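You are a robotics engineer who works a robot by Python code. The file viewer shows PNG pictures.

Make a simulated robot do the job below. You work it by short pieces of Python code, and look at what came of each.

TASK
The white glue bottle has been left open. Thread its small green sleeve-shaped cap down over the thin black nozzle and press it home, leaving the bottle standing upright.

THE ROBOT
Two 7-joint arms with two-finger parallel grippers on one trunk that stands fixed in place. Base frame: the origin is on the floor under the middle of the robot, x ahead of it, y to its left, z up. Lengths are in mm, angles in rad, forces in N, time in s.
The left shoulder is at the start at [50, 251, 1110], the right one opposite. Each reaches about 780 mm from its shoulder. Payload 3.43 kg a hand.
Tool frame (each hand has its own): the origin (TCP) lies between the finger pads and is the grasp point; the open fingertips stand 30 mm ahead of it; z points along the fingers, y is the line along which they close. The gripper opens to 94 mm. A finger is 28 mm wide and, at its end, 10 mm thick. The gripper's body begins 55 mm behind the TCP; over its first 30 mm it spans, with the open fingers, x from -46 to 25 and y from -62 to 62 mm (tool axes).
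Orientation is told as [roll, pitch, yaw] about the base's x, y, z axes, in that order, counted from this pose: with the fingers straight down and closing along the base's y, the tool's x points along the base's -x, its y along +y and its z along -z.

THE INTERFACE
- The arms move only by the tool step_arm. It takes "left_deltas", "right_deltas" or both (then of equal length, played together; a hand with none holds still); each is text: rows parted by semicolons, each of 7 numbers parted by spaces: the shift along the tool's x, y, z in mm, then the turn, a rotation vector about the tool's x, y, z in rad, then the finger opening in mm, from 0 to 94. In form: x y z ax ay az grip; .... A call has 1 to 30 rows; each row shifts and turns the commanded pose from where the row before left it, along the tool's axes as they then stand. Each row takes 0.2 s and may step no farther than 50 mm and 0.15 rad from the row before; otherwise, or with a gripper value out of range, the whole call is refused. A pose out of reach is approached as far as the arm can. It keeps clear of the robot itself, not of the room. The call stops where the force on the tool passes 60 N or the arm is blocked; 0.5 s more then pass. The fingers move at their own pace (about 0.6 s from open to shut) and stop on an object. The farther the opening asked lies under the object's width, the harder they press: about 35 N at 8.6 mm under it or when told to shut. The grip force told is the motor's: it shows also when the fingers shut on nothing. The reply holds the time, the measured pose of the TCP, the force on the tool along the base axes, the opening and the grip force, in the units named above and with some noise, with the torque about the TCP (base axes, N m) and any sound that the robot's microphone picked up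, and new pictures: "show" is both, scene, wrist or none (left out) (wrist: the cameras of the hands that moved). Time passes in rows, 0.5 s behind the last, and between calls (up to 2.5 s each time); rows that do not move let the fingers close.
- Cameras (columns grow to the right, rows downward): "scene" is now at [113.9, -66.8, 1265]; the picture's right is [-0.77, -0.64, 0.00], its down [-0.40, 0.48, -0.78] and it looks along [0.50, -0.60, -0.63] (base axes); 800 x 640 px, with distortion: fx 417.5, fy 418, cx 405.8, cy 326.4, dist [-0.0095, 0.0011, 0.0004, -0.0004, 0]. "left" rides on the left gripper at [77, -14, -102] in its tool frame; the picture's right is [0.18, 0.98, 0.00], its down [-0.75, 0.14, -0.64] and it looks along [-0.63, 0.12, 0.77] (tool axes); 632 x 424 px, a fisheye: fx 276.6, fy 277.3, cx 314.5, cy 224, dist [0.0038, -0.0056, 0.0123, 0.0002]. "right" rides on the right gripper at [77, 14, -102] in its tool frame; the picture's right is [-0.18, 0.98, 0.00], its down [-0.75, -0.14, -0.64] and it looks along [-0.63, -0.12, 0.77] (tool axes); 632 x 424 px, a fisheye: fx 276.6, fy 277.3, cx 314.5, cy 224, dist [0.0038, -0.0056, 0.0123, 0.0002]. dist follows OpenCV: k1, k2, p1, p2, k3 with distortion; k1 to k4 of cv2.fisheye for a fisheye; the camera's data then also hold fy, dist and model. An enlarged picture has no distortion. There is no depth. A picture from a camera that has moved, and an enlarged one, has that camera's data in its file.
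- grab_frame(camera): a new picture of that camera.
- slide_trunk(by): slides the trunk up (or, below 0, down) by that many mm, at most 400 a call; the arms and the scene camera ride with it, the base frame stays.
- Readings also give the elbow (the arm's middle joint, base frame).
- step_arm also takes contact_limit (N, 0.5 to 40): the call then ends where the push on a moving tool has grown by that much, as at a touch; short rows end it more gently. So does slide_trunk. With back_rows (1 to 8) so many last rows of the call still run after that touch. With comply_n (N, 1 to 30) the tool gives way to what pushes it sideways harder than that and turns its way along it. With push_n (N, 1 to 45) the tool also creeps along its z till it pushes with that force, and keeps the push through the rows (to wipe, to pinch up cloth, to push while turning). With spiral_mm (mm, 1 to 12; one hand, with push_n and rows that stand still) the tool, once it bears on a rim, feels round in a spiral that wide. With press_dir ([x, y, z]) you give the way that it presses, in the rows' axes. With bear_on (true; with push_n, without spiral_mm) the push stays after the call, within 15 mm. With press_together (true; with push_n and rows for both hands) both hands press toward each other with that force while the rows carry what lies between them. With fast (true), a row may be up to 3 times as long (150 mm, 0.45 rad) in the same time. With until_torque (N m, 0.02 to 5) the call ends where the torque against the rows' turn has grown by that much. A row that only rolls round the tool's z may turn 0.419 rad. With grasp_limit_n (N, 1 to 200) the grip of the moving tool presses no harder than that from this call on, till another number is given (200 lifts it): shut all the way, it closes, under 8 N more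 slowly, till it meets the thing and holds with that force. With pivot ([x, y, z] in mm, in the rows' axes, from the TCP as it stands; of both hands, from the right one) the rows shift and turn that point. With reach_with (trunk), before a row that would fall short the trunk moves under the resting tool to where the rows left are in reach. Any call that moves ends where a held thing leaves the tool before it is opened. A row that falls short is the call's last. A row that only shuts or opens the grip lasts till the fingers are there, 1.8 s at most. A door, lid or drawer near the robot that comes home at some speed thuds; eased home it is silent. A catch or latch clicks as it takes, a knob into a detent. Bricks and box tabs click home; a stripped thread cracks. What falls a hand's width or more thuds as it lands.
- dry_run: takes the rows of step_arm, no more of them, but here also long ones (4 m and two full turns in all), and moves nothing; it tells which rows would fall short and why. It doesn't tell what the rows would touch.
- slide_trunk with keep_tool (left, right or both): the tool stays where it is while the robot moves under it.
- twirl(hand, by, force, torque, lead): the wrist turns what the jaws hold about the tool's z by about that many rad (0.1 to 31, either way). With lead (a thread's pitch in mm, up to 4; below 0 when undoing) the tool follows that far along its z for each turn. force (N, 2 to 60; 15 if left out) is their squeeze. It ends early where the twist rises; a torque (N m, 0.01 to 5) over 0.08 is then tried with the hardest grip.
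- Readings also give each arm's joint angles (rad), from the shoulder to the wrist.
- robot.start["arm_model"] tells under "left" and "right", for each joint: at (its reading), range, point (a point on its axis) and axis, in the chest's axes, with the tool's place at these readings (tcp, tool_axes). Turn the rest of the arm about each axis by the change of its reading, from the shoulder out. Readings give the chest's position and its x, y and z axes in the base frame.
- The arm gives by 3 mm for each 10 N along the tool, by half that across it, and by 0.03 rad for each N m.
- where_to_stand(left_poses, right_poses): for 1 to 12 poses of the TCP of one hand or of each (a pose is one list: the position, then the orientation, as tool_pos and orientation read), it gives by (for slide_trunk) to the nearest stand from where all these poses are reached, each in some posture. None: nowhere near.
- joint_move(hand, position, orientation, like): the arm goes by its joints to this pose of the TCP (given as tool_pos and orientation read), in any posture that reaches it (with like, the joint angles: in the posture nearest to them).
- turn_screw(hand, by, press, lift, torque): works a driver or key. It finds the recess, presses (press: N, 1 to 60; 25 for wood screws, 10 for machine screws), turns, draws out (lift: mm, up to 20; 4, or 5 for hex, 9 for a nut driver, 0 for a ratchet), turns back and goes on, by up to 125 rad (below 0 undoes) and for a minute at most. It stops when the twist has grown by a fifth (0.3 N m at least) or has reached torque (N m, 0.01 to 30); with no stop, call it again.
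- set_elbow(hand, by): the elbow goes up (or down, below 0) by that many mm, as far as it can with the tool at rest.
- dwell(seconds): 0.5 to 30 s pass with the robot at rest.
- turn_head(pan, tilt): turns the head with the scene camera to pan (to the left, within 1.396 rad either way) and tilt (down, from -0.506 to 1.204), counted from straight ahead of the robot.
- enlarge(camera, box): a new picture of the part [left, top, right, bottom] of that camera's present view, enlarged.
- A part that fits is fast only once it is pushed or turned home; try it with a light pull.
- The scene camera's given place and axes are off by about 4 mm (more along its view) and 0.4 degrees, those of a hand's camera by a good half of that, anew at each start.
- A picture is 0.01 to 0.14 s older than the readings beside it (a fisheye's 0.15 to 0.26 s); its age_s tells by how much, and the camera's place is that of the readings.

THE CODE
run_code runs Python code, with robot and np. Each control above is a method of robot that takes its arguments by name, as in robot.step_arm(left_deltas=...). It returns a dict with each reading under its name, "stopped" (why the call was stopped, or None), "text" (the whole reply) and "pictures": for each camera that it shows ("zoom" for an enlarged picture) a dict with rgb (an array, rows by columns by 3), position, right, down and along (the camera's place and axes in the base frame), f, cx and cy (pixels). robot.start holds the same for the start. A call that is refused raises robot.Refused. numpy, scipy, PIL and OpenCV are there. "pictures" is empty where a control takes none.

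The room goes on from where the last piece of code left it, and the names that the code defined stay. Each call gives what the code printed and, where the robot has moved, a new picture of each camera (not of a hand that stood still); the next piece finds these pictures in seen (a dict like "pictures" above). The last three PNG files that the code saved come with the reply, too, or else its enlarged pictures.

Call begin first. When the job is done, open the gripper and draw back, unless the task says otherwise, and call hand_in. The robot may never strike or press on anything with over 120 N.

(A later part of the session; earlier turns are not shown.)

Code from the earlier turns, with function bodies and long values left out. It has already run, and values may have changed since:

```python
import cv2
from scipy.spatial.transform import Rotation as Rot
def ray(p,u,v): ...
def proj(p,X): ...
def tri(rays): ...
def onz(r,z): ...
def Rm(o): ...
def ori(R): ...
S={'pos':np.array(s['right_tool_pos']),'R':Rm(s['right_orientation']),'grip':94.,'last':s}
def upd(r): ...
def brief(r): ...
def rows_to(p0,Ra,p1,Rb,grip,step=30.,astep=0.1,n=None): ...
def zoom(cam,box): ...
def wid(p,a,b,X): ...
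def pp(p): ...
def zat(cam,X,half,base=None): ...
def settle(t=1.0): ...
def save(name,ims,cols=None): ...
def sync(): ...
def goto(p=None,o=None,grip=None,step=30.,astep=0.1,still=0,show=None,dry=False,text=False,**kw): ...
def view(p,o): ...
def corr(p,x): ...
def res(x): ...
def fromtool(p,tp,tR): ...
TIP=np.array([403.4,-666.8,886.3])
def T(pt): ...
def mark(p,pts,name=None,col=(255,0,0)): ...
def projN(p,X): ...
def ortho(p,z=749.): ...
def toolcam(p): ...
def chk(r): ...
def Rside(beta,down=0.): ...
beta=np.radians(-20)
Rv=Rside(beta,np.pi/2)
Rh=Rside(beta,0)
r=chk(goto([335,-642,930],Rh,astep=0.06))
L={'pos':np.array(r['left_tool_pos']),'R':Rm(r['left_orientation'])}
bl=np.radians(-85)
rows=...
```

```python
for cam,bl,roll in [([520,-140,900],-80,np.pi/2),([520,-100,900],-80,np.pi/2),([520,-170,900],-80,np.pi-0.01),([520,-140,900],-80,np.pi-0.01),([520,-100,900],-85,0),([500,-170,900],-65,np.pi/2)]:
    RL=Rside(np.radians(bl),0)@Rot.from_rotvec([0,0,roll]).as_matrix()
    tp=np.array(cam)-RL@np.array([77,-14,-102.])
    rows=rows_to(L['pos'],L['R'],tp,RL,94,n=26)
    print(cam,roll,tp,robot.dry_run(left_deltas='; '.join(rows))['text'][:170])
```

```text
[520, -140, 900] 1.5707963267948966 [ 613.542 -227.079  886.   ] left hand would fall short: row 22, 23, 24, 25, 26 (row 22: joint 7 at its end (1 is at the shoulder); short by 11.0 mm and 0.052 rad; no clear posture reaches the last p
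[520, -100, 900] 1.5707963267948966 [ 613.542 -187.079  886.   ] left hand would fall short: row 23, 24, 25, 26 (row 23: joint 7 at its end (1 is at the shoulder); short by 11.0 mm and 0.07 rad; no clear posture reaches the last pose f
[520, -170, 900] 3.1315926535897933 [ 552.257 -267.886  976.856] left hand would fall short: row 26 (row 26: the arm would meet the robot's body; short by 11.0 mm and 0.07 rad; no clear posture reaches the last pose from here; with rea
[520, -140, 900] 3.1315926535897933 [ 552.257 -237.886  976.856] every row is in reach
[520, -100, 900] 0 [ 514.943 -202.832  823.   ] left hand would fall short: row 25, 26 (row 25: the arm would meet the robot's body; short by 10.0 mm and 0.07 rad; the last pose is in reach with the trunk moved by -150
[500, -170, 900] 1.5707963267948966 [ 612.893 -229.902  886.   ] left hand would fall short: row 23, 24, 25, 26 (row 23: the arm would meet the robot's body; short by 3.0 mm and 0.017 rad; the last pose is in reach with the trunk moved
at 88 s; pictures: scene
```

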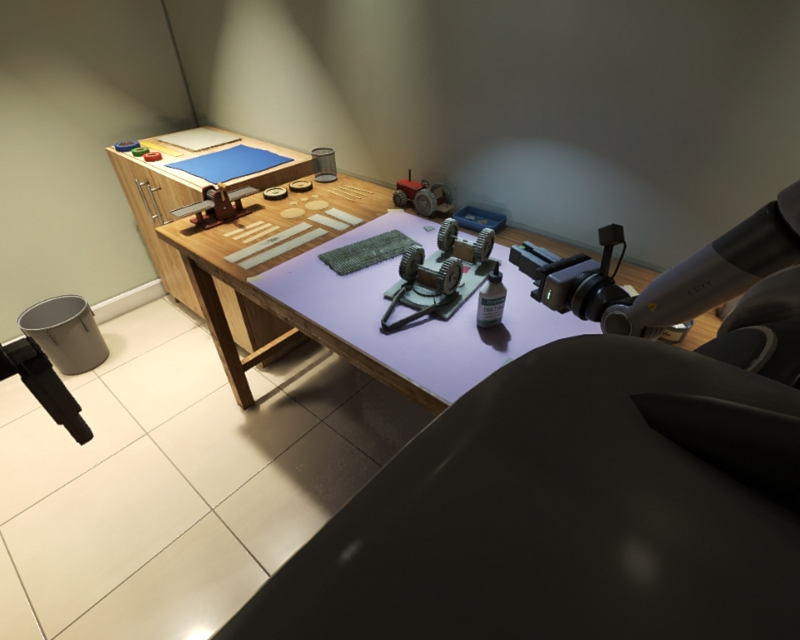

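```python
L0=dict(L)
RL=Rside(np.radians(-80),0)@Rot.from_rotvec([0,0,np.pi-0.01]).as_matrix()
tp=np.array([520,-128,897.])-RL@np.array([77,-14,-102.])
rows=rows_to(L['pos'],L['R'],tp,RL,94,n=28)
d=robot.dry_run(left_deltas='; '.join(rows))['text']; print(d)
assert 'every row is in reach' in d
r=robot.step_arm(left_deltas='; '.join(rows)); upd(r); print(r['text'])
L={'pos':tp,'R':RL}
r=settle(1.0)
K1=zat('left',[385,-660,890],45)
```

```text
every row is in reach
time_s: 93.8
left_tool_pos: [552.4, -225.3, 975.3]
left_orientation: [-1.288, -1.562, -0.11]
left_wrist_force: [0.9, 0.0, -0.3]
left_ft_torque: [-0.03, 0.03, 0.01]
left_width: 94.0
left_gripper_force: 0.1
left_joint angles: [1.51, -0.271, -2.166, 0.667, -2.129, -0.651, -2.244]
left_elbow: [334.2, 153.7, 1077.9]
right_tool_pos: [334.9, -641.9, 930.5]
right_orientation: [0.695, 1.566, -2.799]
right_wrist_force: [-0.1, 0.1, 0.4]
right_ft_torque: [0.03, 0.02, 0.02]
right_width: 15.0
right_gripper_force: 18.9
right_joint angles: [0.515, 1.911, -1.55, 1.848, -1.192, -1.042, -0.14]
right_elbow: [10.1, -535.0, 1177.0]
left joints allow a turn about the tool's z of: [0.873, -3.316]
trunk travel left (down, up): [-323.0, 109.0]
chest position: [-0.3, 0.1, 1107.1]
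chest axes: [[1.0, 0.0, 0.0], [0.0, 1.0, -0.0001], [0.0, 0.0001, 1.0]]
head pan, tilt: [-0.878, 0.675]
at 95 s; pictures: scene, right, left, 188_zoom.png
```

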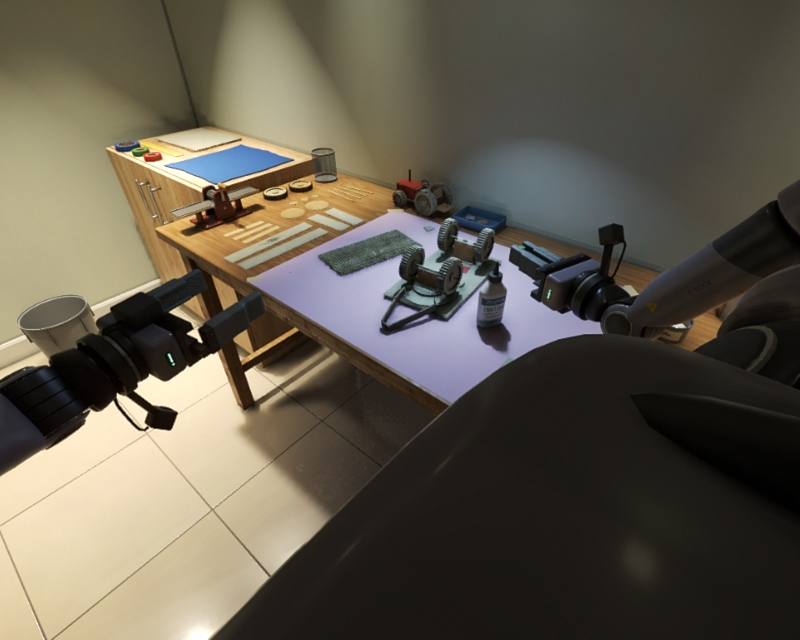

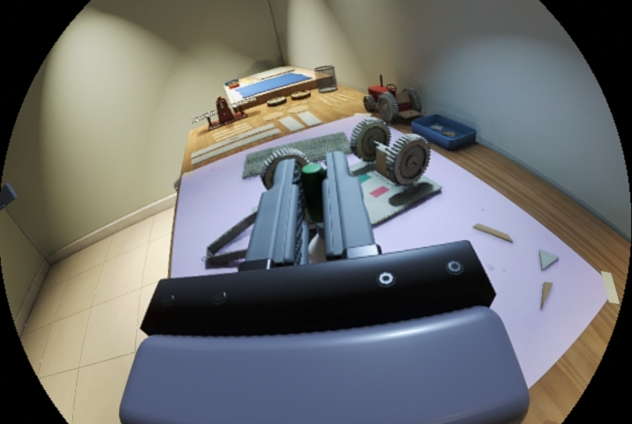

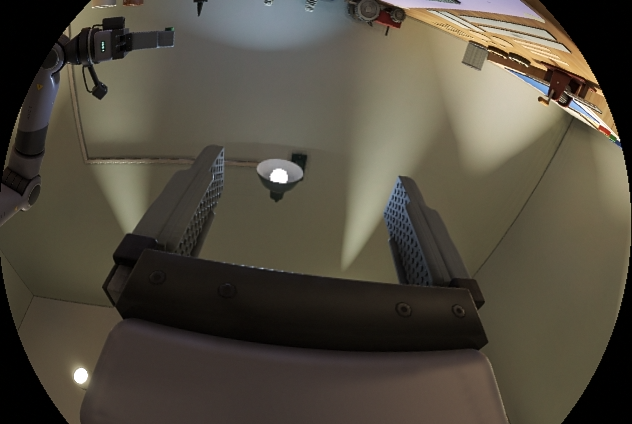

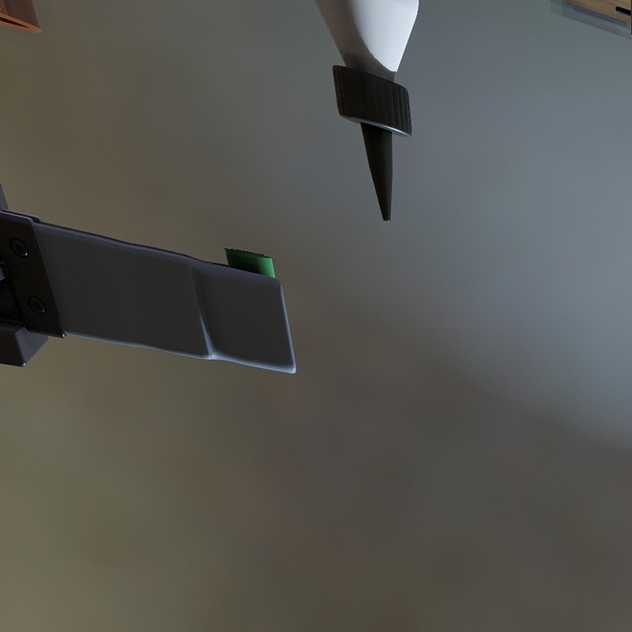

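```python
RL2=Rside(np.radians(-86),0.25)@Rot.from_rotvec([0,0,np.pi-0.01]).as_matrix()
tp2=np.array([520,-122,880.])-RL2@np.array([77,-14,-102.])
rows=rows_to(L['pos'],L['R'],tp2,RL2,94,n=6)
d=robot.dry_run(left_deltas='; '.join(rows))['text']; print(d)
if 'every row is in reach' in d:
    r=robot.step_arm(left_deltas='; '.join(rows)); upd(r); L={'pos':tp2,'R':RL2}; r=settle(1.0); brief(r)
def rect(p,X,half=35,sc=9.,up=(0,0,1.)):
    X=np.array(X,float); a=X-p['position']; D=np.linalg.norm(a); a/=D
    rt=np.cross(a,up); rt/=np.linalg.norm(rt); dn=np.cross(a,rt)
    n=int(2*half*sc); g=(np.arange(n)-n/2)/sc
    P=X+g[None,:,None]*rt+g[:,None,None]*dn-p['position']
    u=(p['f']*(P@p['right'])/(P@p['along'])+p['cx']).astype('f4'); v=(p['f']*(P@p['down'])/(P@p['along'])+p['cy']).astype('f4')
    return dict(rgb=cv2.remap(p['rgb'],u,v,cv2.INTER_CUBIC),position=p['position'],right=rt,down=dn,along=a,f=D*sc,cx=n/2,cy=n/2)
def gam(im,g=0.6): return (255*(im/255.)**g).astype('u1')
K2=rect(zat('left',[380,-660,890],38),[380,-660,890],half=55,sc=7)
save('k.png',[gam(K2['rgb'])]); pp(K2)
```

```text
left hand would fall short: row 5, 6 (row 5: the arm would meet the robot's body; short by 8.0 mm and 0.052 rad; the last pose is in reach with the trunk moved by -50.0 mm; with reach_with the robot looks for a place from which the rows are in reach)
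{'position': array([ 520.2, -126.4,  897.4]), 'right': array([-0.967,  0.254,  0.   ]), 'down': array([ 0.003,  0.013, -1.   ]), 'along': array([-0.254, -0.967, -0.013]), 'f': np.float64(3862.324201824596), 'cx': 385.0, 'cy': 385.0}
at 95 s; pictures: scene, k.png
```

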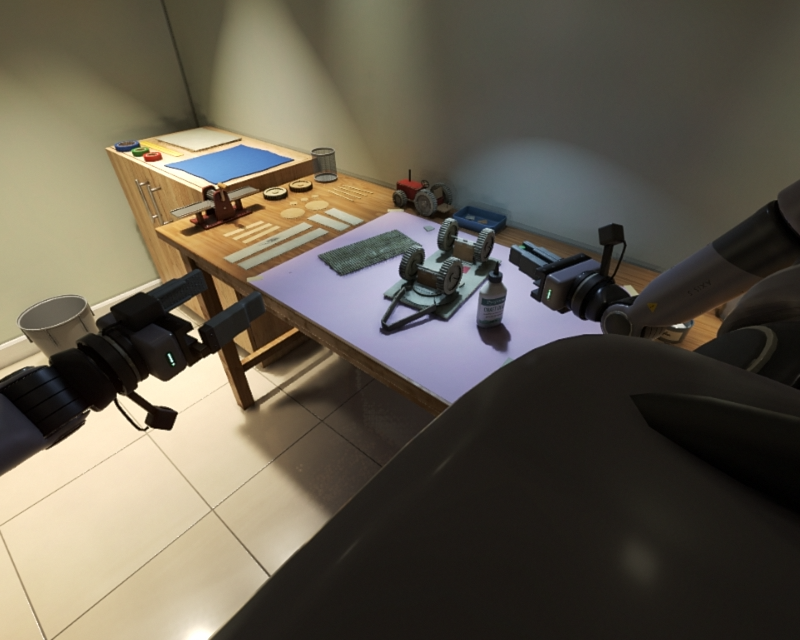

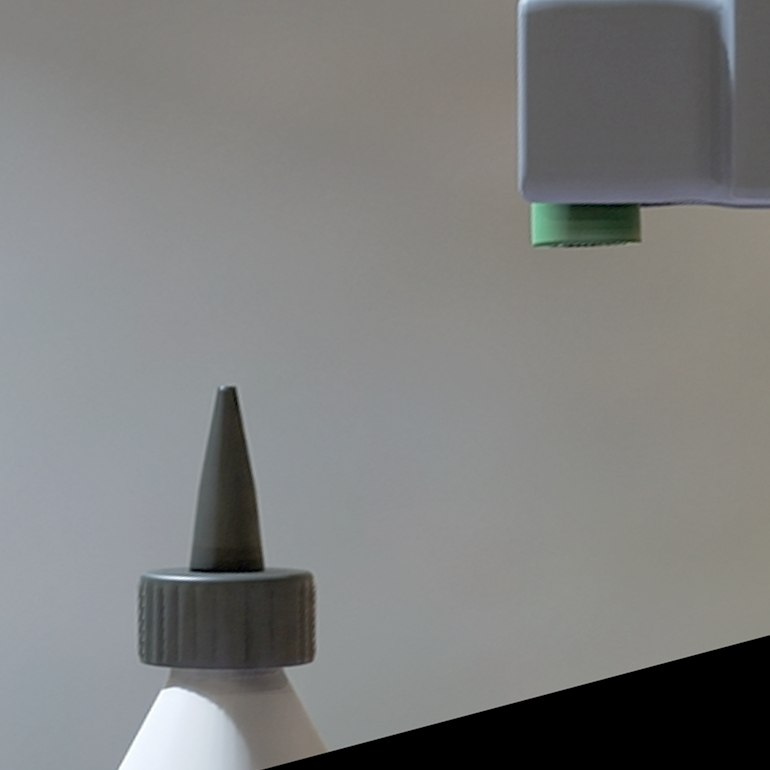

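```python
r=chk(goto([382.3,-659.1,930],Rh,step=8))
r=chk(goto([382.3,-659.1,918],Rh,step=4)); r=settle(1.0); brief(r)
XN=np.array([403.4,-666.8,886.])
def side(half=32,sc=10.,X=XN):
    return rect(zat('left',X,26),X,half=half,sc=sc)
K3=side(); M1=zoom('right',[275,160,365,250])
Z3=rect(zat('scene',XN,30),XN,half=32,sc=10.)
save('k.png',[gam(K3['rgb']),gam(Z3['rgb'])]); save('m.png',[gam(M1['rgb'])])
```

```text
{'stopped': None, 'time_s': 96.7, 'right_tool_pos': [382.1, -659.8, 929.2], 'right_orientation': [0.647, 1.564, -2.846], 'right_wrist_force': [0.0, 0.1, 0.1], 'right_ft_torque': [-0.03, 0.02, -0.01], 'right_width': 15.0, 'right_gripper_force': 19.4, 'right_elbow': [24.3, -543.6, 1153.1]}
{'stopped': None, 'time_s': 97.7, 'right_tool_pos': [383.0, -660.1, 917.1], 'right_orientation': [0.669, 1.567, -2.826], 'right_wrist_force': [0.7, -0.2, -0.2], 'right_ft_torque': [0.01, 0.02, 0.0], 'right_width': 15.0, 'right_gripper_force': 19.9, 'right_elbow': [30.6, -545.8, 1144.0]}
{'stopped': None, 'time_s': 98.7, 'right_tool_pos': [383.0, -660.2, 917.2], 'right_orientation': [0.653, 1.565, -2.843], 'right_wrist_force': [-0.5, -0.7, 0.4], 'right_ft_torque': [-0.02, 0.02, -0.03], 'right_width': 15.0, 'right_gripper_force': 20.1, 'right_elbow': [29.8, -544.6, 1143.3]}
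at 99 s; pictures: scene, right, k.png, m.png
```

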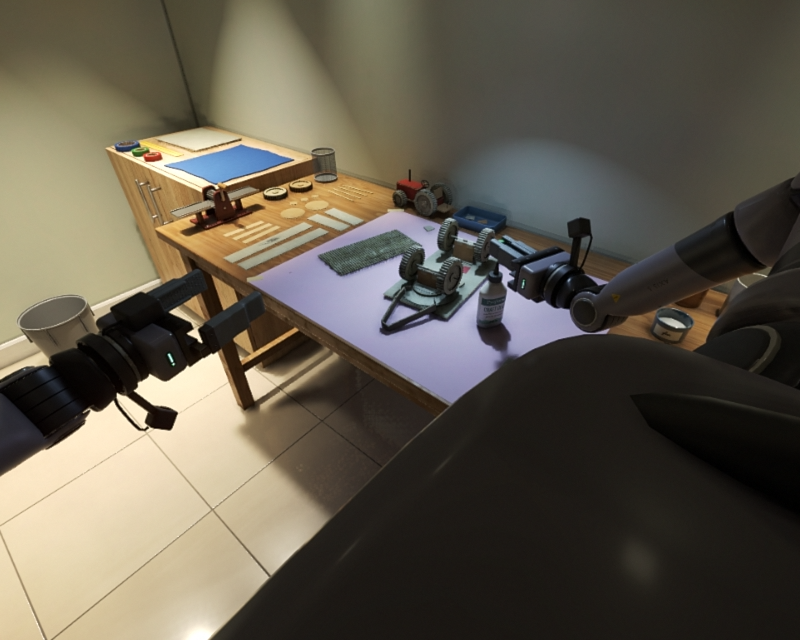

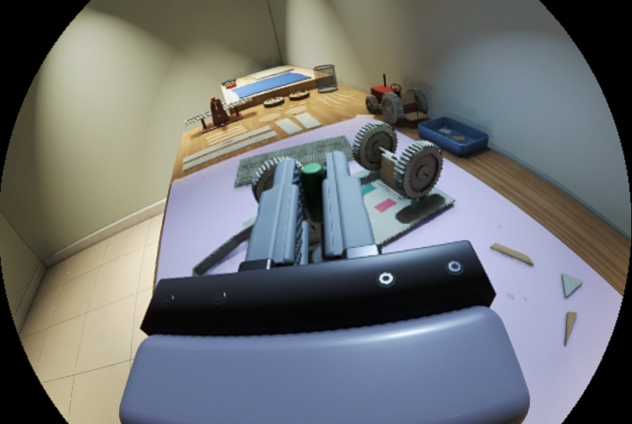

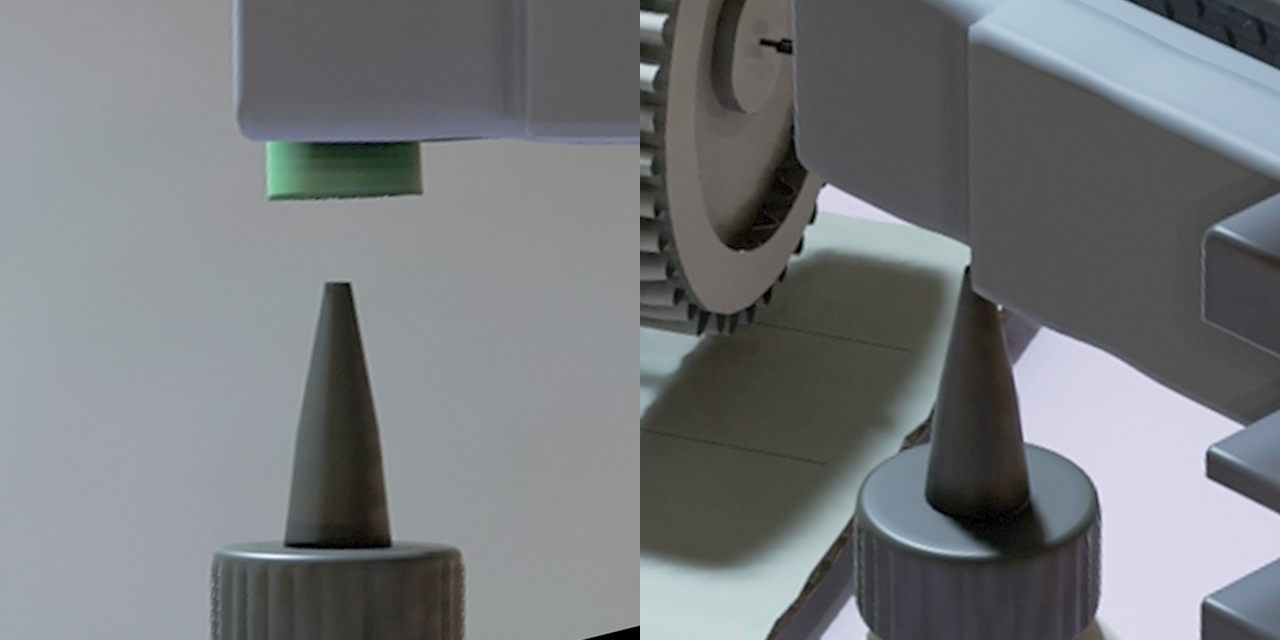

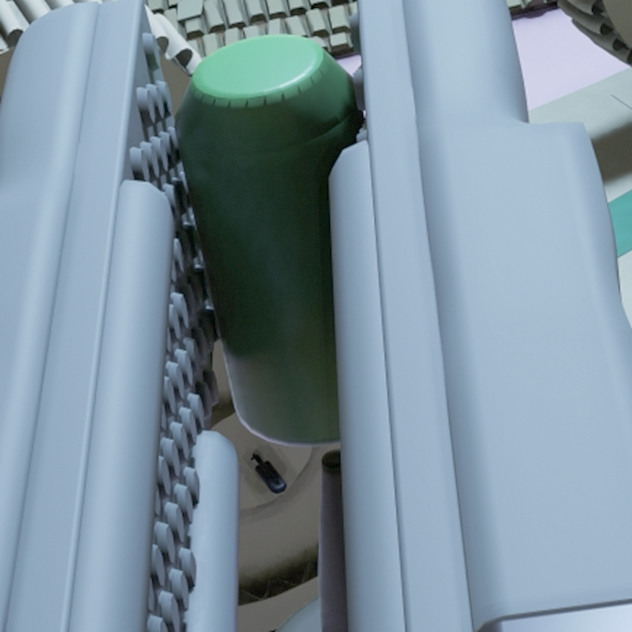

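```python
q=toolcam(M1)
def onx(r,x): o,d=r; return o+d*(x-o[0])/d[0]
print('tip in tool',onz(ray(q,331,459),23.0),onx(ray(q,331,459),-27.6))
print('cap top',onz(ray(q,258,66),22.4))
print('model tip in tool',S['mR'].T@(TIP-S['mpos']))
im=gam(M1['rgb']).copy()
for x0,rad,y0 in [(-19.2,7.7,0.3),(11.2,4.5,0.3)]:
    for t in np.linspace(0,2*np.pi,60):
        u,v=proj(q,[x0,y0+rad*np.cos(t),22.5+rad*np.sin(t)]); cv2.circle(im,(int(round(u)),int(round(v))),1,(255,0,0),-1)
for x0 in (-19.2,-27.6,-35,-45):
    u,v=proj(q,[x0,0.3,22.5]); cv2.drawMarker(im,(int(round(u)),int(round(v))),(255,255,0),0,8,1)
save('m.png',[im])
```

```text
tip in tool [-27.968  -0.814  23.   ] [-27.6    -0.762  22.562]
cap top [10.838  0.255 22.4  ]
model tip in tool [-30.798  -0.998  21.565]
at 99 s; pictures: m.png
```

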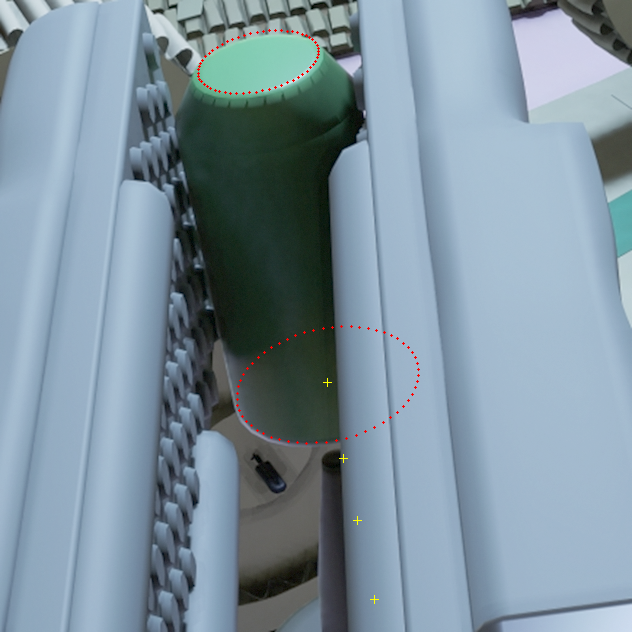

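```python
RIM=np.array([-19.2,0.3,22.5])
Rh2=Rside(beta,-0.027)
rimw=S['pos']+S['R']@RIM+S['R']@np.array([0,-1.1,0.6])+[0,0,-4.0]
r=chk(goto(rimw-Rh2@RIM,Rh2,step=1.5)); r=settle(1.0); brief(r); print(S['mR'])
def look():
    K=side(); M=zoom('right',[275,160,365,250]); q=toolcam(M)
    im=gam(M['rgb']).copy()
    for x0,rad,y0 in [(-19.2,7.7,0.3),(10.8,4.5,0.3)]:
        for t in np.linspace(0,2*np.pi,40):
            u,v=proj(q,[x0,y0+rad*np.cos(t),22.5+rad*np.sin(t)]); cv2.circle(im,(int(round(u)),int(round(v))),1,(255,0,0),-1)
    save('k.png',[gam(K['rgb']),im]); return K,M
K,M=look()
```

```text
{'stopped': None, 'time_s': 100.0, 'right_tool_pos': [384.4, -659.7, 912.9], 'right_orientation': [2.757, 1.547, -0.733], 'right_wrist_force': [-0.6, 0.2, 0.3], 'right_ft_torque': [0.02, 0.02, 0.0], 'right_width': 15.0, 'right_gripper_force': 19.3, 'right_elbow': [37.7, -549.4, 1137.3]}
{'stopped': None, 'time_s': 101.0, 'right_tool_pos': [384.4, -659.8, 913.2], 'right_orientation': [2.764, 1.549, -0.728], 'right_wrist_force': [-0.1, 0.2, 0.6], 'right_ft_torque': [-0.01, -0.02, 0.02], 'right_width': 15.0, 'right_gripper_force': 19.5, 'right_elbow': [35.3, -548.1, 1136.7]}
[[-0.016 -0.343  0.939]
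 [ 0.015 -0.939 -0.343]
 [ 1.     0.008  0.02 ]]
at 101 s; pictures: scene, right, k.png
```

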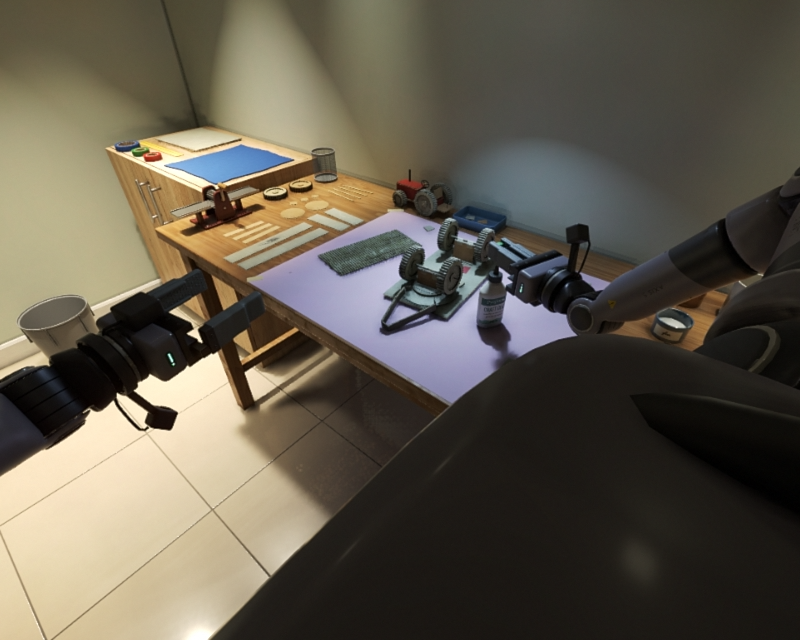

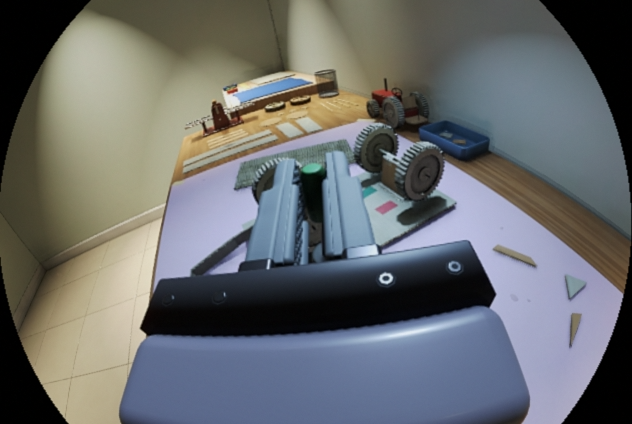

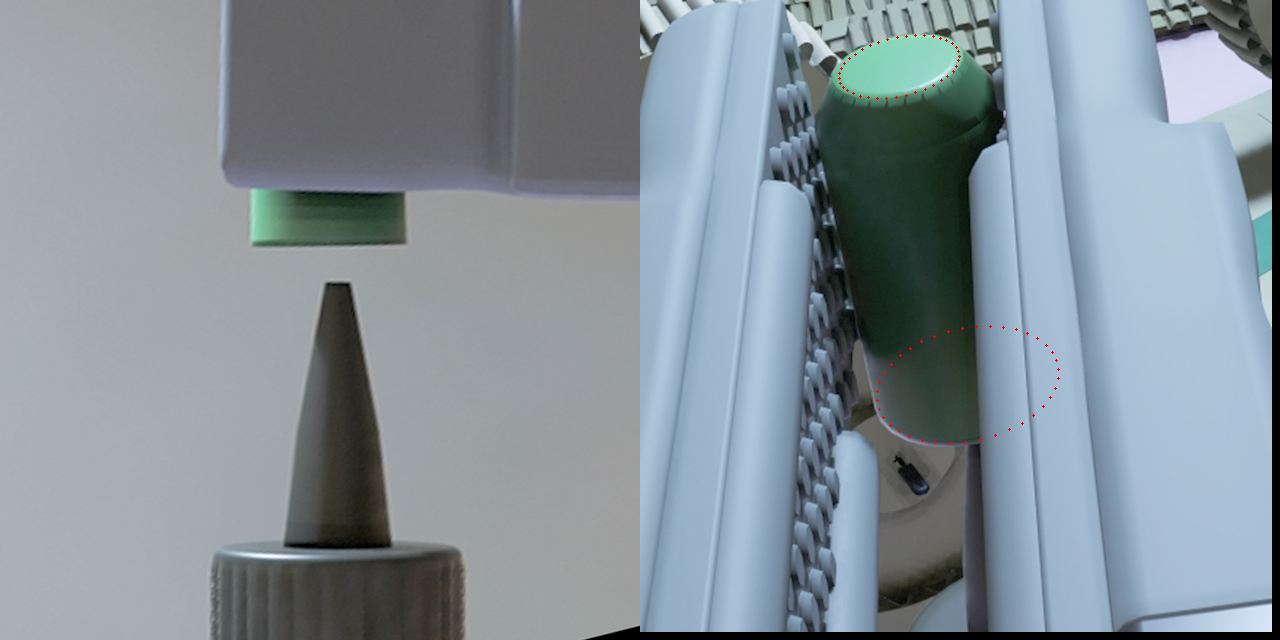

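```python
from scipy.optimize import brentq
NS=np.array([0,5,10,15,20,26.5]); NR=np.array([1.3,2.4,3.35,4.2,4.8,5.3])
def leftedge(q,tip,v0):
    ax=S['mR'].T@np.array([0,0,-1.]); e1=np.cross(ax,[0,0,1.]); e1/=np.linalg.norm(e1); e2=np.cross(ax,e1)
    pts=[]
    for s_ in np.linspace(0,26.5,54):
        c=tip+ax*s_; rr=np.interp(s_,NS,NR)
        for t in np.linspace(0,2*np.pi,72): pts.append(proj(q,c+rr*(np.cos(t)*e1+np.sin(t)*e2)))
    pts=np.array(pts); m=abs(pts[:,1]-v0)<3
    return pts[m,0].min()
def edge_u(M,v,lo=295,hi=345):
    g=M['rgb'][v-3:v+4,lo:hi].astype(float).mean((0,2)); return g.round().astype(int)
q=toolcam(M)
for v in (470,500,540): print(v,edge_u(M,v,315,342),[round(leftedge(q,np.array([-19.2-3.9,y,22.5-1.0]),v),1) for y in (-0.7,0.3,1.3)])
```

```text
470 [48 48 49 49 50 49 50 51 52 57 58 49 39 33 27 23 22 20 19 17 16 15 15 14
 12 16 27] [np.float64(305.3), np.float64(316.7), np.float64(327.9)]
500 [58 58 58 58 58 58 59 59 62 61 56 45 37 33 29 27 25 23 22 21 19 18 18 17
 15 14 15] [np.float64(304.3), np.float64(315.6), np.float64(326.8)]
540 [52 53 53 52 52 51 52 53 55 51 44 39 35 32 31 29 28 26 25 24 23 21 22 21
 20 19 18] [np.float64(303.9), np.float64(315.0), np.float64(326.0)]
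at 101 s; pictures: none, as the robot has not moved
```

```python
r=chk(goto(S['pos']+S['R']@np.array([0,0.6,-0.7])+[0,0,-12],step=1.5,contact_limit=2.5)); r=settle(1.0); brief(r)
K,M=look()
def fit_y(M,depth,dz,vs=(470,500,540)):
    q=toolcam(M)
    for v in vs: print(v,edge_u(M,v,280,342),[round(float(leftedge(q,np.array([-19.2+depth,y,22.5+dz]),v)),1) for y in (-0.7,0.3,1.3)])
```

```text
{'stopped': None, 'time_s': 103.1, 'right_tool_pos': [382.2, -659.4, 901.4], 'right_orientation': [2.766, 1.549, -0.728], 'right_wrist_force': [-0.1, 0.3, -0.5], 'right_ft_torque': [0.01, -0.02, 0.02], 'right_width': 15.0, 'right_gripper_force': 19.6, 'right_elbow': [39.0, -547.3, 1129.4]}
{'stopped': None, 'time_s': 104.1, 'right_tool_pos': [382.2, -659.4, 901.4], 'right_orientation': [2.769, 1.549, -0.724], 'right_wrist_force': [-0.5, 0.4, -0.2], 'right_ft_torque': [0.01, 0.0, 0.01], 'right_width': 15.0, 'right_gripper_force': 19.1, 'right_elbow': [39.0, -547.3, 1129.4]}
at 104 s; pictures: scene, right, k.png
```

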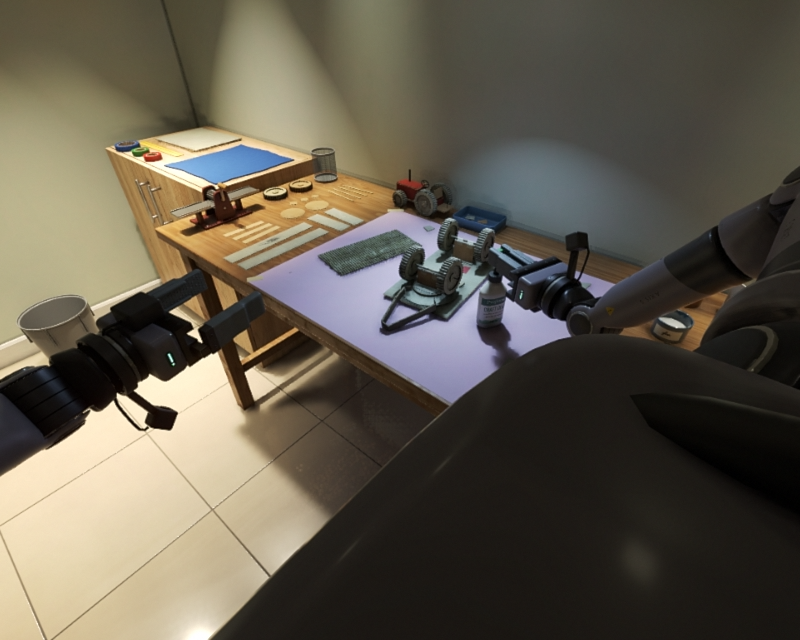

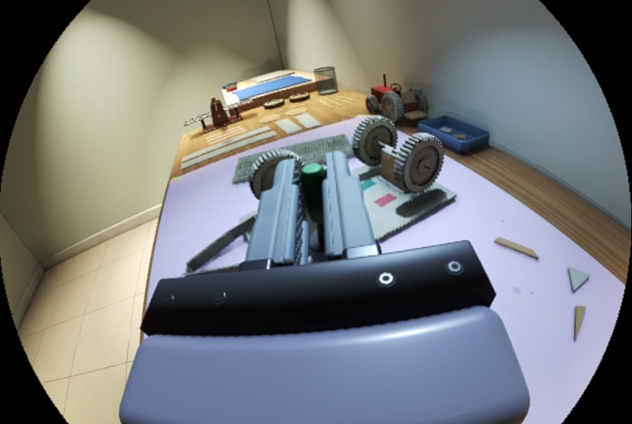

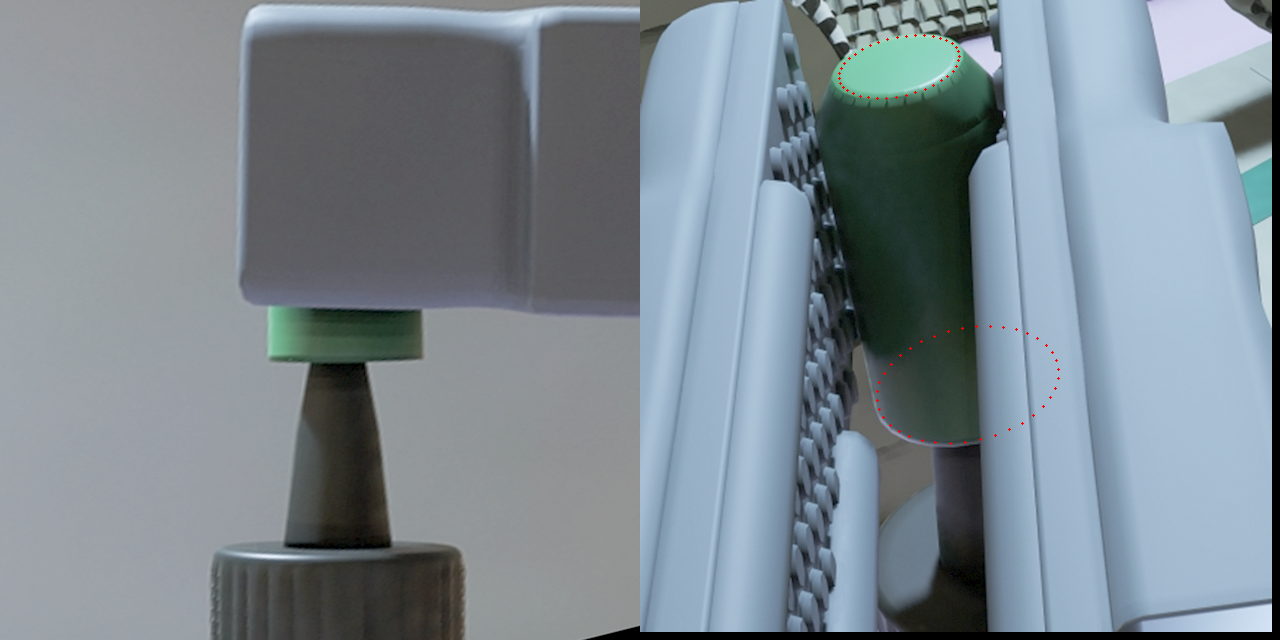

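```python
fit_y(M,8.0,0.75,vs=(460,475))
print(S['pos'],S['mpos'])
```

```text
460 [56 56 56 56 56 56 55 56 55 56 57 61 61 55 48 42 38 36 33 30 28 26 24 23
 21 21 20 20 19 18 18 16 17 16 16 14 14 13 13 12 12 11 11 10 10 10 10 10
 10 10 10 10 10 10  9  9 10 10 10  8 20 37] [280.2, 291.6, 303.0]
475 [56 55 55 56 55 55 55 55 55 56 55 55 58 61 56 48 43 39 37 35 34 32 29 28
 26 26 25 24 23 22 21 20 20 19 18 18 17 16 16 16 15 14 15 14 13 12 12 13
 13 12 11 11 12 12 12 12 12 12 12 11 14 24] [281.2, 292.5, 304.1]
[ 381.898 -658.422  901.367] [ 382.2 -659.4  901.4]
at 104 s; pictures: none, as the robot has not moved
```

```python
r=goto(S['pos']+S['R']@np.array([0,0.1,0.4])+[0,0,-11],step=1.2,contact_limit=2.5); r=settle(1.0); brief(r)
K,M=look()
```

```text
{'stopped': None, 'time_s': 106.5, 'right_tool_pos': [383.2, -660.0, 890.2], 'right_orientation': [2.774, 1.547, -0.717], 'right_wrist_force': [0.1, 1.0, -0.3], 'right_ft_torque': [0.0, 0.01, -0.03], 'right_width': 15.0, 'right_gripper_force': 19.6, 'right_elbow': [42.0, -549.3, 1120.0]}
{'stopped': None, 'time_s': 107.5, 'right_tool_pos': [383.2, -660.0, 890.3], 'right_orientation': [2.767, 1.548, -0.726], 'right_wrist_force': [-0.1, -0.6, -0.7], 'right_ft_torque': [-0.03, 0.06, -0.01], 'right_width': 15.0, 'right_gripper_force': 19.6, 'right_elbow': [42.0, -549.3, 1120.0]}
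at 108 s; pictures: scene, right, k.png
```

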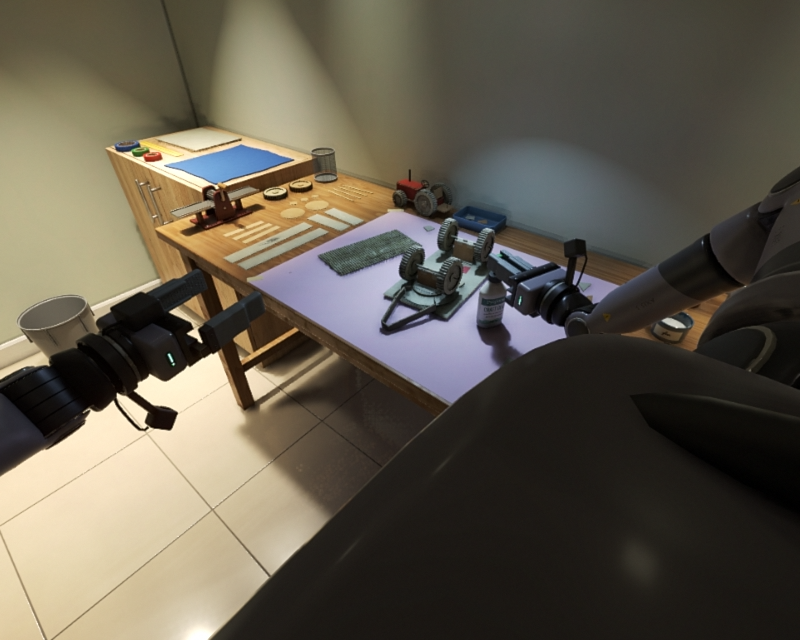

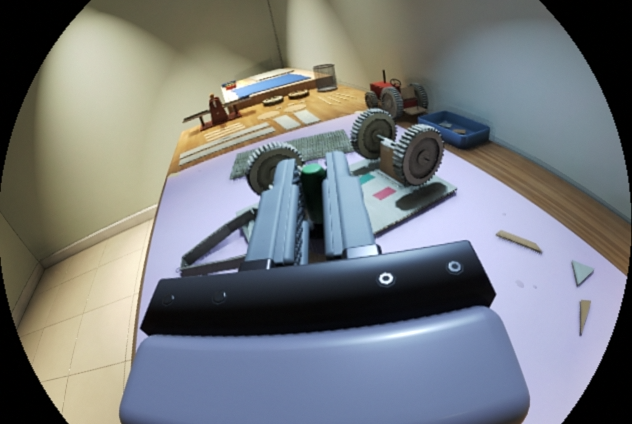

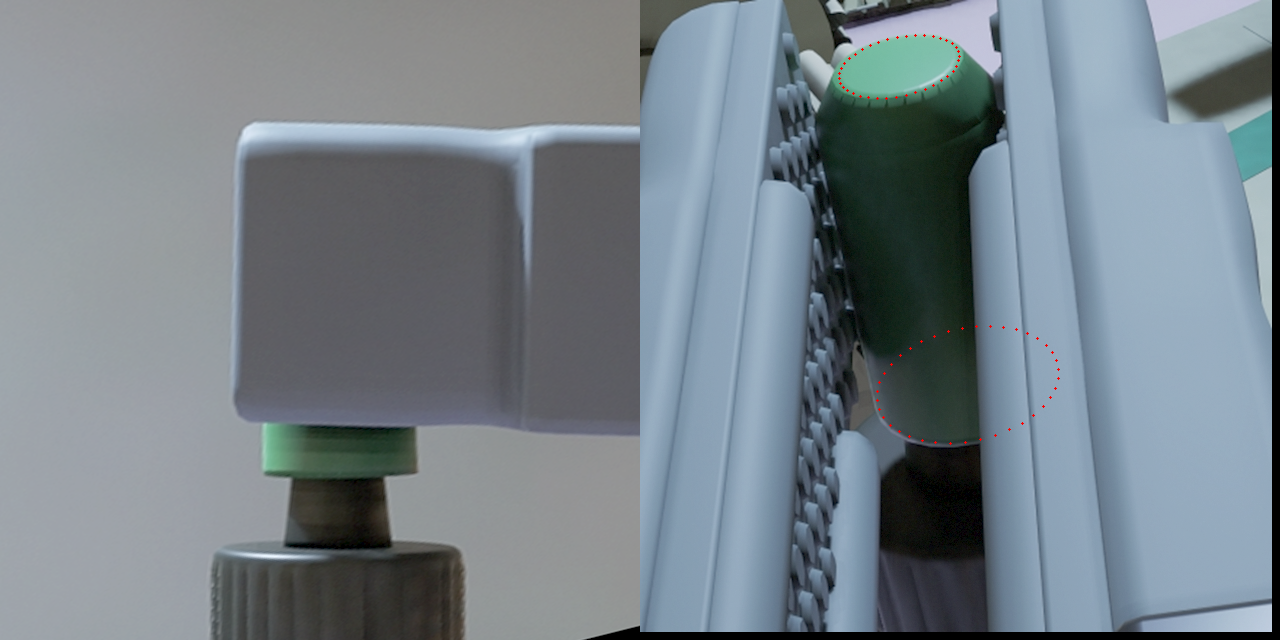

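```python
r=goto(S['pos']+[0,0,-9],step=0.6,contact_limit=3.0,text=True); r=settle(1.0); brief(r)
K,M=look()
```

```text
{'stopped': None, 'time_s': 110.7, 'right_tool_pos': [382.8, -658.7, 883.0], 'right_orientation': [2.797, 1.545, -0.694], 'right_wrist_force': [1.6, 0.0, 1.9], 'right_ft_torque': [-0.03, -0.06, 0.0], 'right_width': 15.0, 'right_gripper_force': 19.3, 'right_elbow': [46.4, -550.4, 1111.3]}
time_s: 110.7
left_tool_pos: [552.5, -225.1, 975.3]
left_orientation: [-1.327, -1.56, -0.075]
left_wrist_force: [0.6, -0.4, 0.4]
left_ft_torque: [-0.01, -0.01, -0.02]
left_width: 94.0
left_gripper_force: 0.1
left_joint angles: [1.51, -0.271, -2.166, 0.668, -2.128, -0.649, -2.246]
left_elbow: [334.2, 153.7, 1077.9]
right_tool_pos: [382.8, -658.7, 883.0]
right_orientation: [2.797, 1.545, -0.694]
right_wrist_force: [1.6, 0.0, 1.9]
right_ft_torque: [-0.03, -0.06, 0.0]
right_width: 15.0
right_gripper_force: 19.3
right_joint angles: [0.504, 1.67, -1.491, 1.583, -1.203, -1.018, -0.134]
right_elbow: [46.4, -550.4, 1111.3]
right joints allow a turn about the tool's z of: [3.142, -2.793]
trunk travel left (down, up): [-323.0, 109.0]
chest position: [-0.4, 0.3, 1107.1]
chest axes: [[1.0, 0.0, 0.0001], [0.0, 1.0, -0.0002], [-0.0001, 0.0002, 1.0]]
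head pan, tilt: [-0.878, 0.675]
{'stopped': None, 'time_s': 111.7, 'right_tool_pos': [383.2, -659.2, 883.0], 'right_orientation': [2.819, 1.547, -0.675], 'right_wrist_force': [0.0, 0.6, 2.5], 'right_ft_torque': [0.0, -0.08, 0.03], 'right_width': 15.0, 'right_gripper_force': 19.9, 'right_elbow': [47.5, -549.9, 1113.2]}
at 112 s; pictures: scene, right, k.png
```

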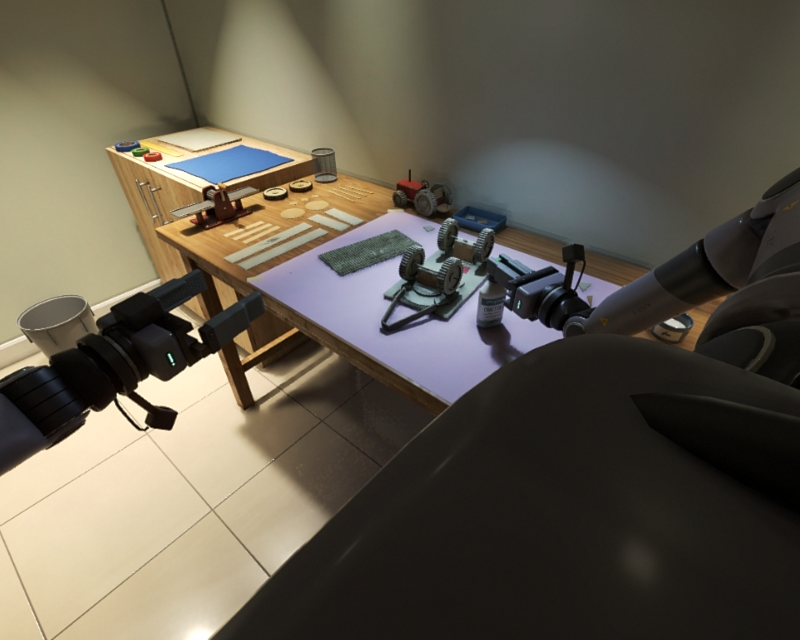

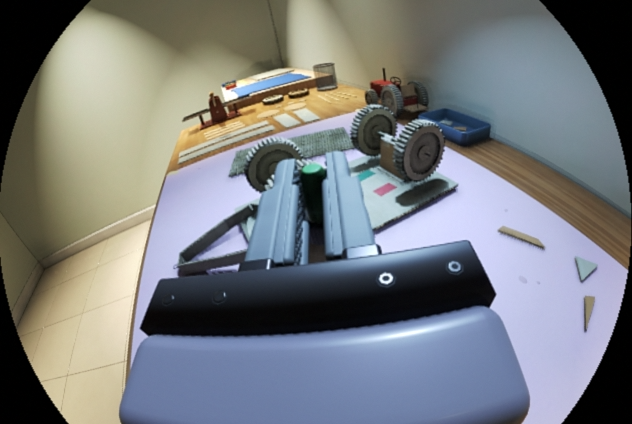

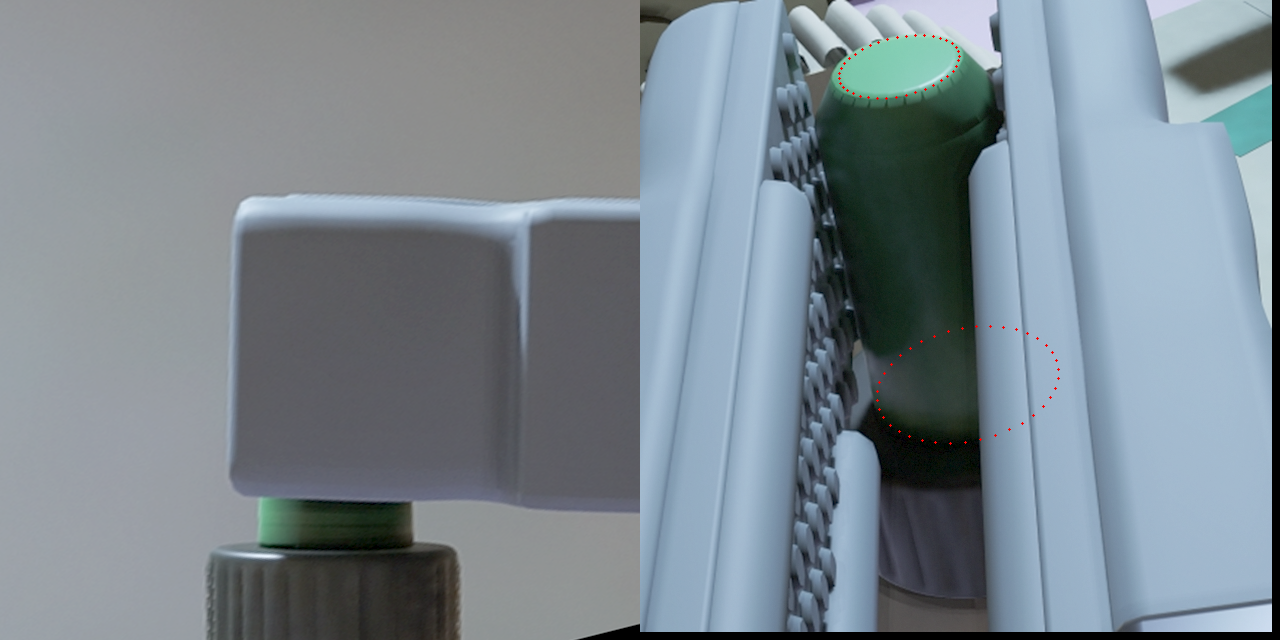

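```python
r=goto(S['pos']+[0,0,-5],step=0.4,contact_limit=12.0,still=0)
print([l for l in r['text'].split('\n') if not l.startswith(('left','chest','trunk','head'))]); print([k for k in r if 'sound' in k or 'mic' in k])
r=settle(1.0); brief(r)
K,M=look()
```

```text
{'stopped': None, 'time_s': 114.5, 'right_tool_pos': [382.3, -659.3, 883.2], 'right_orientation': [3.038, 1.536, -0.457], 'right_wrist_force': [-1.7, 1.0, 11.0], 'right_ft_torque': [-0.02, -0.15, 0.02], 'right_width': 15.0, 'right_gripper_force': 18.8, 'right_elbow': [47.4, -548.1, 1111.4]}
['time_s: 114.5', 'right_tool_pos: [382.3, -659.3, 883.2]', 'right_orientation: [3.038, 1.536, -0.457]', 'right_wrist_force: [-1.7, 1.0, 11.0]', 'right_ft_torque: [-0.02, -0.15, 0.02]', 'right_width: 15.0', 'right_gripper_force: 18.8', 'right_joint angles: [0.501, 1.656, -1.491, 1.566, -1.206, -1.031, -0.124]', 'right_elbow: [47.4, -548.1, 1111.4]', "right joints allow a turn about the tool's z of: [3.142, -2.793]", 'heard: snap']
[]
{'stopped': None, 'time_s': 115.5, 'right_tool_pos': [382.3, -659.3, 883.1], 'right_orientation': [3.038, 1.533, -0.459], 'right_wrist_force': [-1.2, 1.3, 11.9], 'right_ft_torque': [-0.02, -0.2, -0.03], 'right_width': 15.0, 'right_gripper_force': 19.6, 'right_elbow': [47.4, -548.1, 1111.4]}
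at 116 s; pictures: scene, right, left, k.png
```

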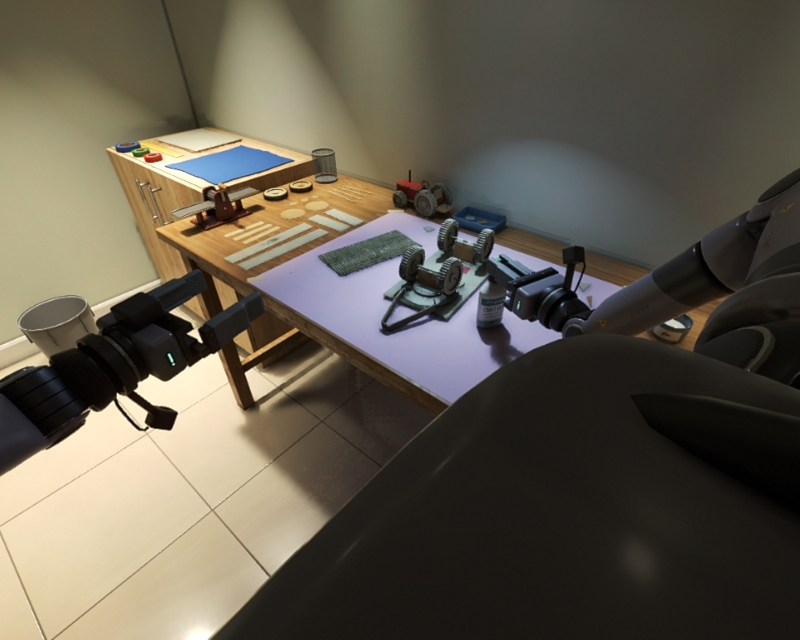

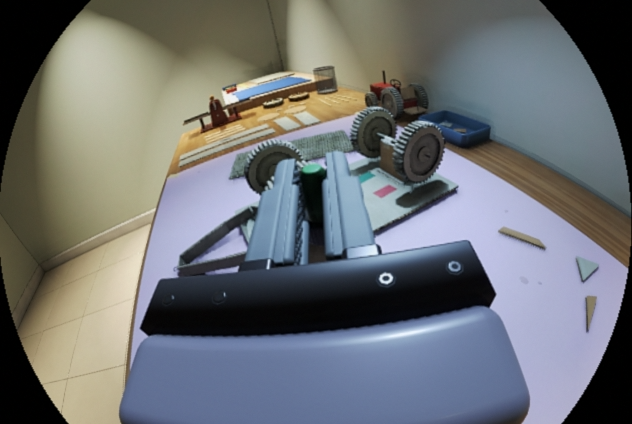

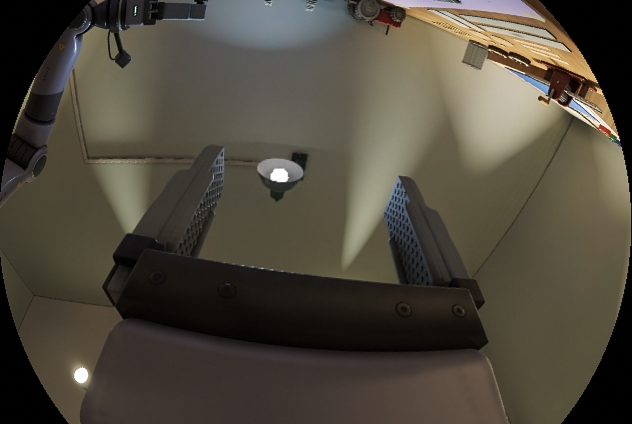

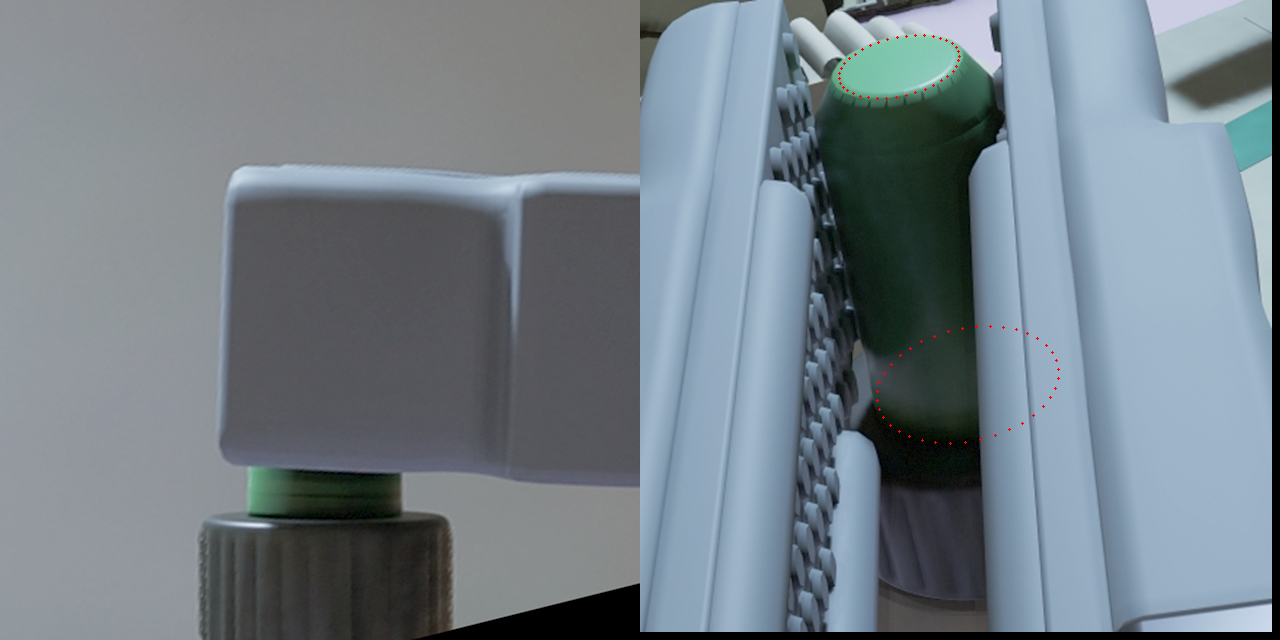

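```python
def heard(r): print('heard:',r.get('heard'))
print(S['pos'])
p=S['pos'].copy(); p[2]=886.0
r=goto(p,step=1.0); heard(r); r=settle(2.0); brief(r)
K4=side(half=40,sc=8.)
Z4=zoom('scene',[455,240,555,340])
save('k.png',[gam(K4['rgb']),gam(Z4['rgb'],0.75)])
```

```text
[ 382.239 -658.652  876.377]
{'stopped': None, 'time_s': 117.7, 'right_tool_pos': [382.9, -659.4, 886.1], 'right_orientation': [2.915, 1.554, -0.578], 'right_wrist_force': [-0.6, 0.3, -1.3], 'right_ft_torque': [0.0, 0.02, -0.01], 'right_width': 15.0, 'right_gripper_force': 19.4, 'right_elbow': [43.6, -549.6, 1121.8]}
heard: None
{'stopped': None, 'time_s': 119.7, 'right_tool_pos': [382.1, -659.4, 886.9], 'right_orientation': [2.926, 1.551, -0.569], 'right_wrist_force': [0.1, -0.1, -0.2], 'right_ft_torque': [0.0, 0.02, 0.0], 'right_width': 15.0, 'right_gripper_force': 19.3, 'right_elbow': [43.6, -549.6, 1121.8]}
at 120 s; pictures: scene, right, left, k.png
```

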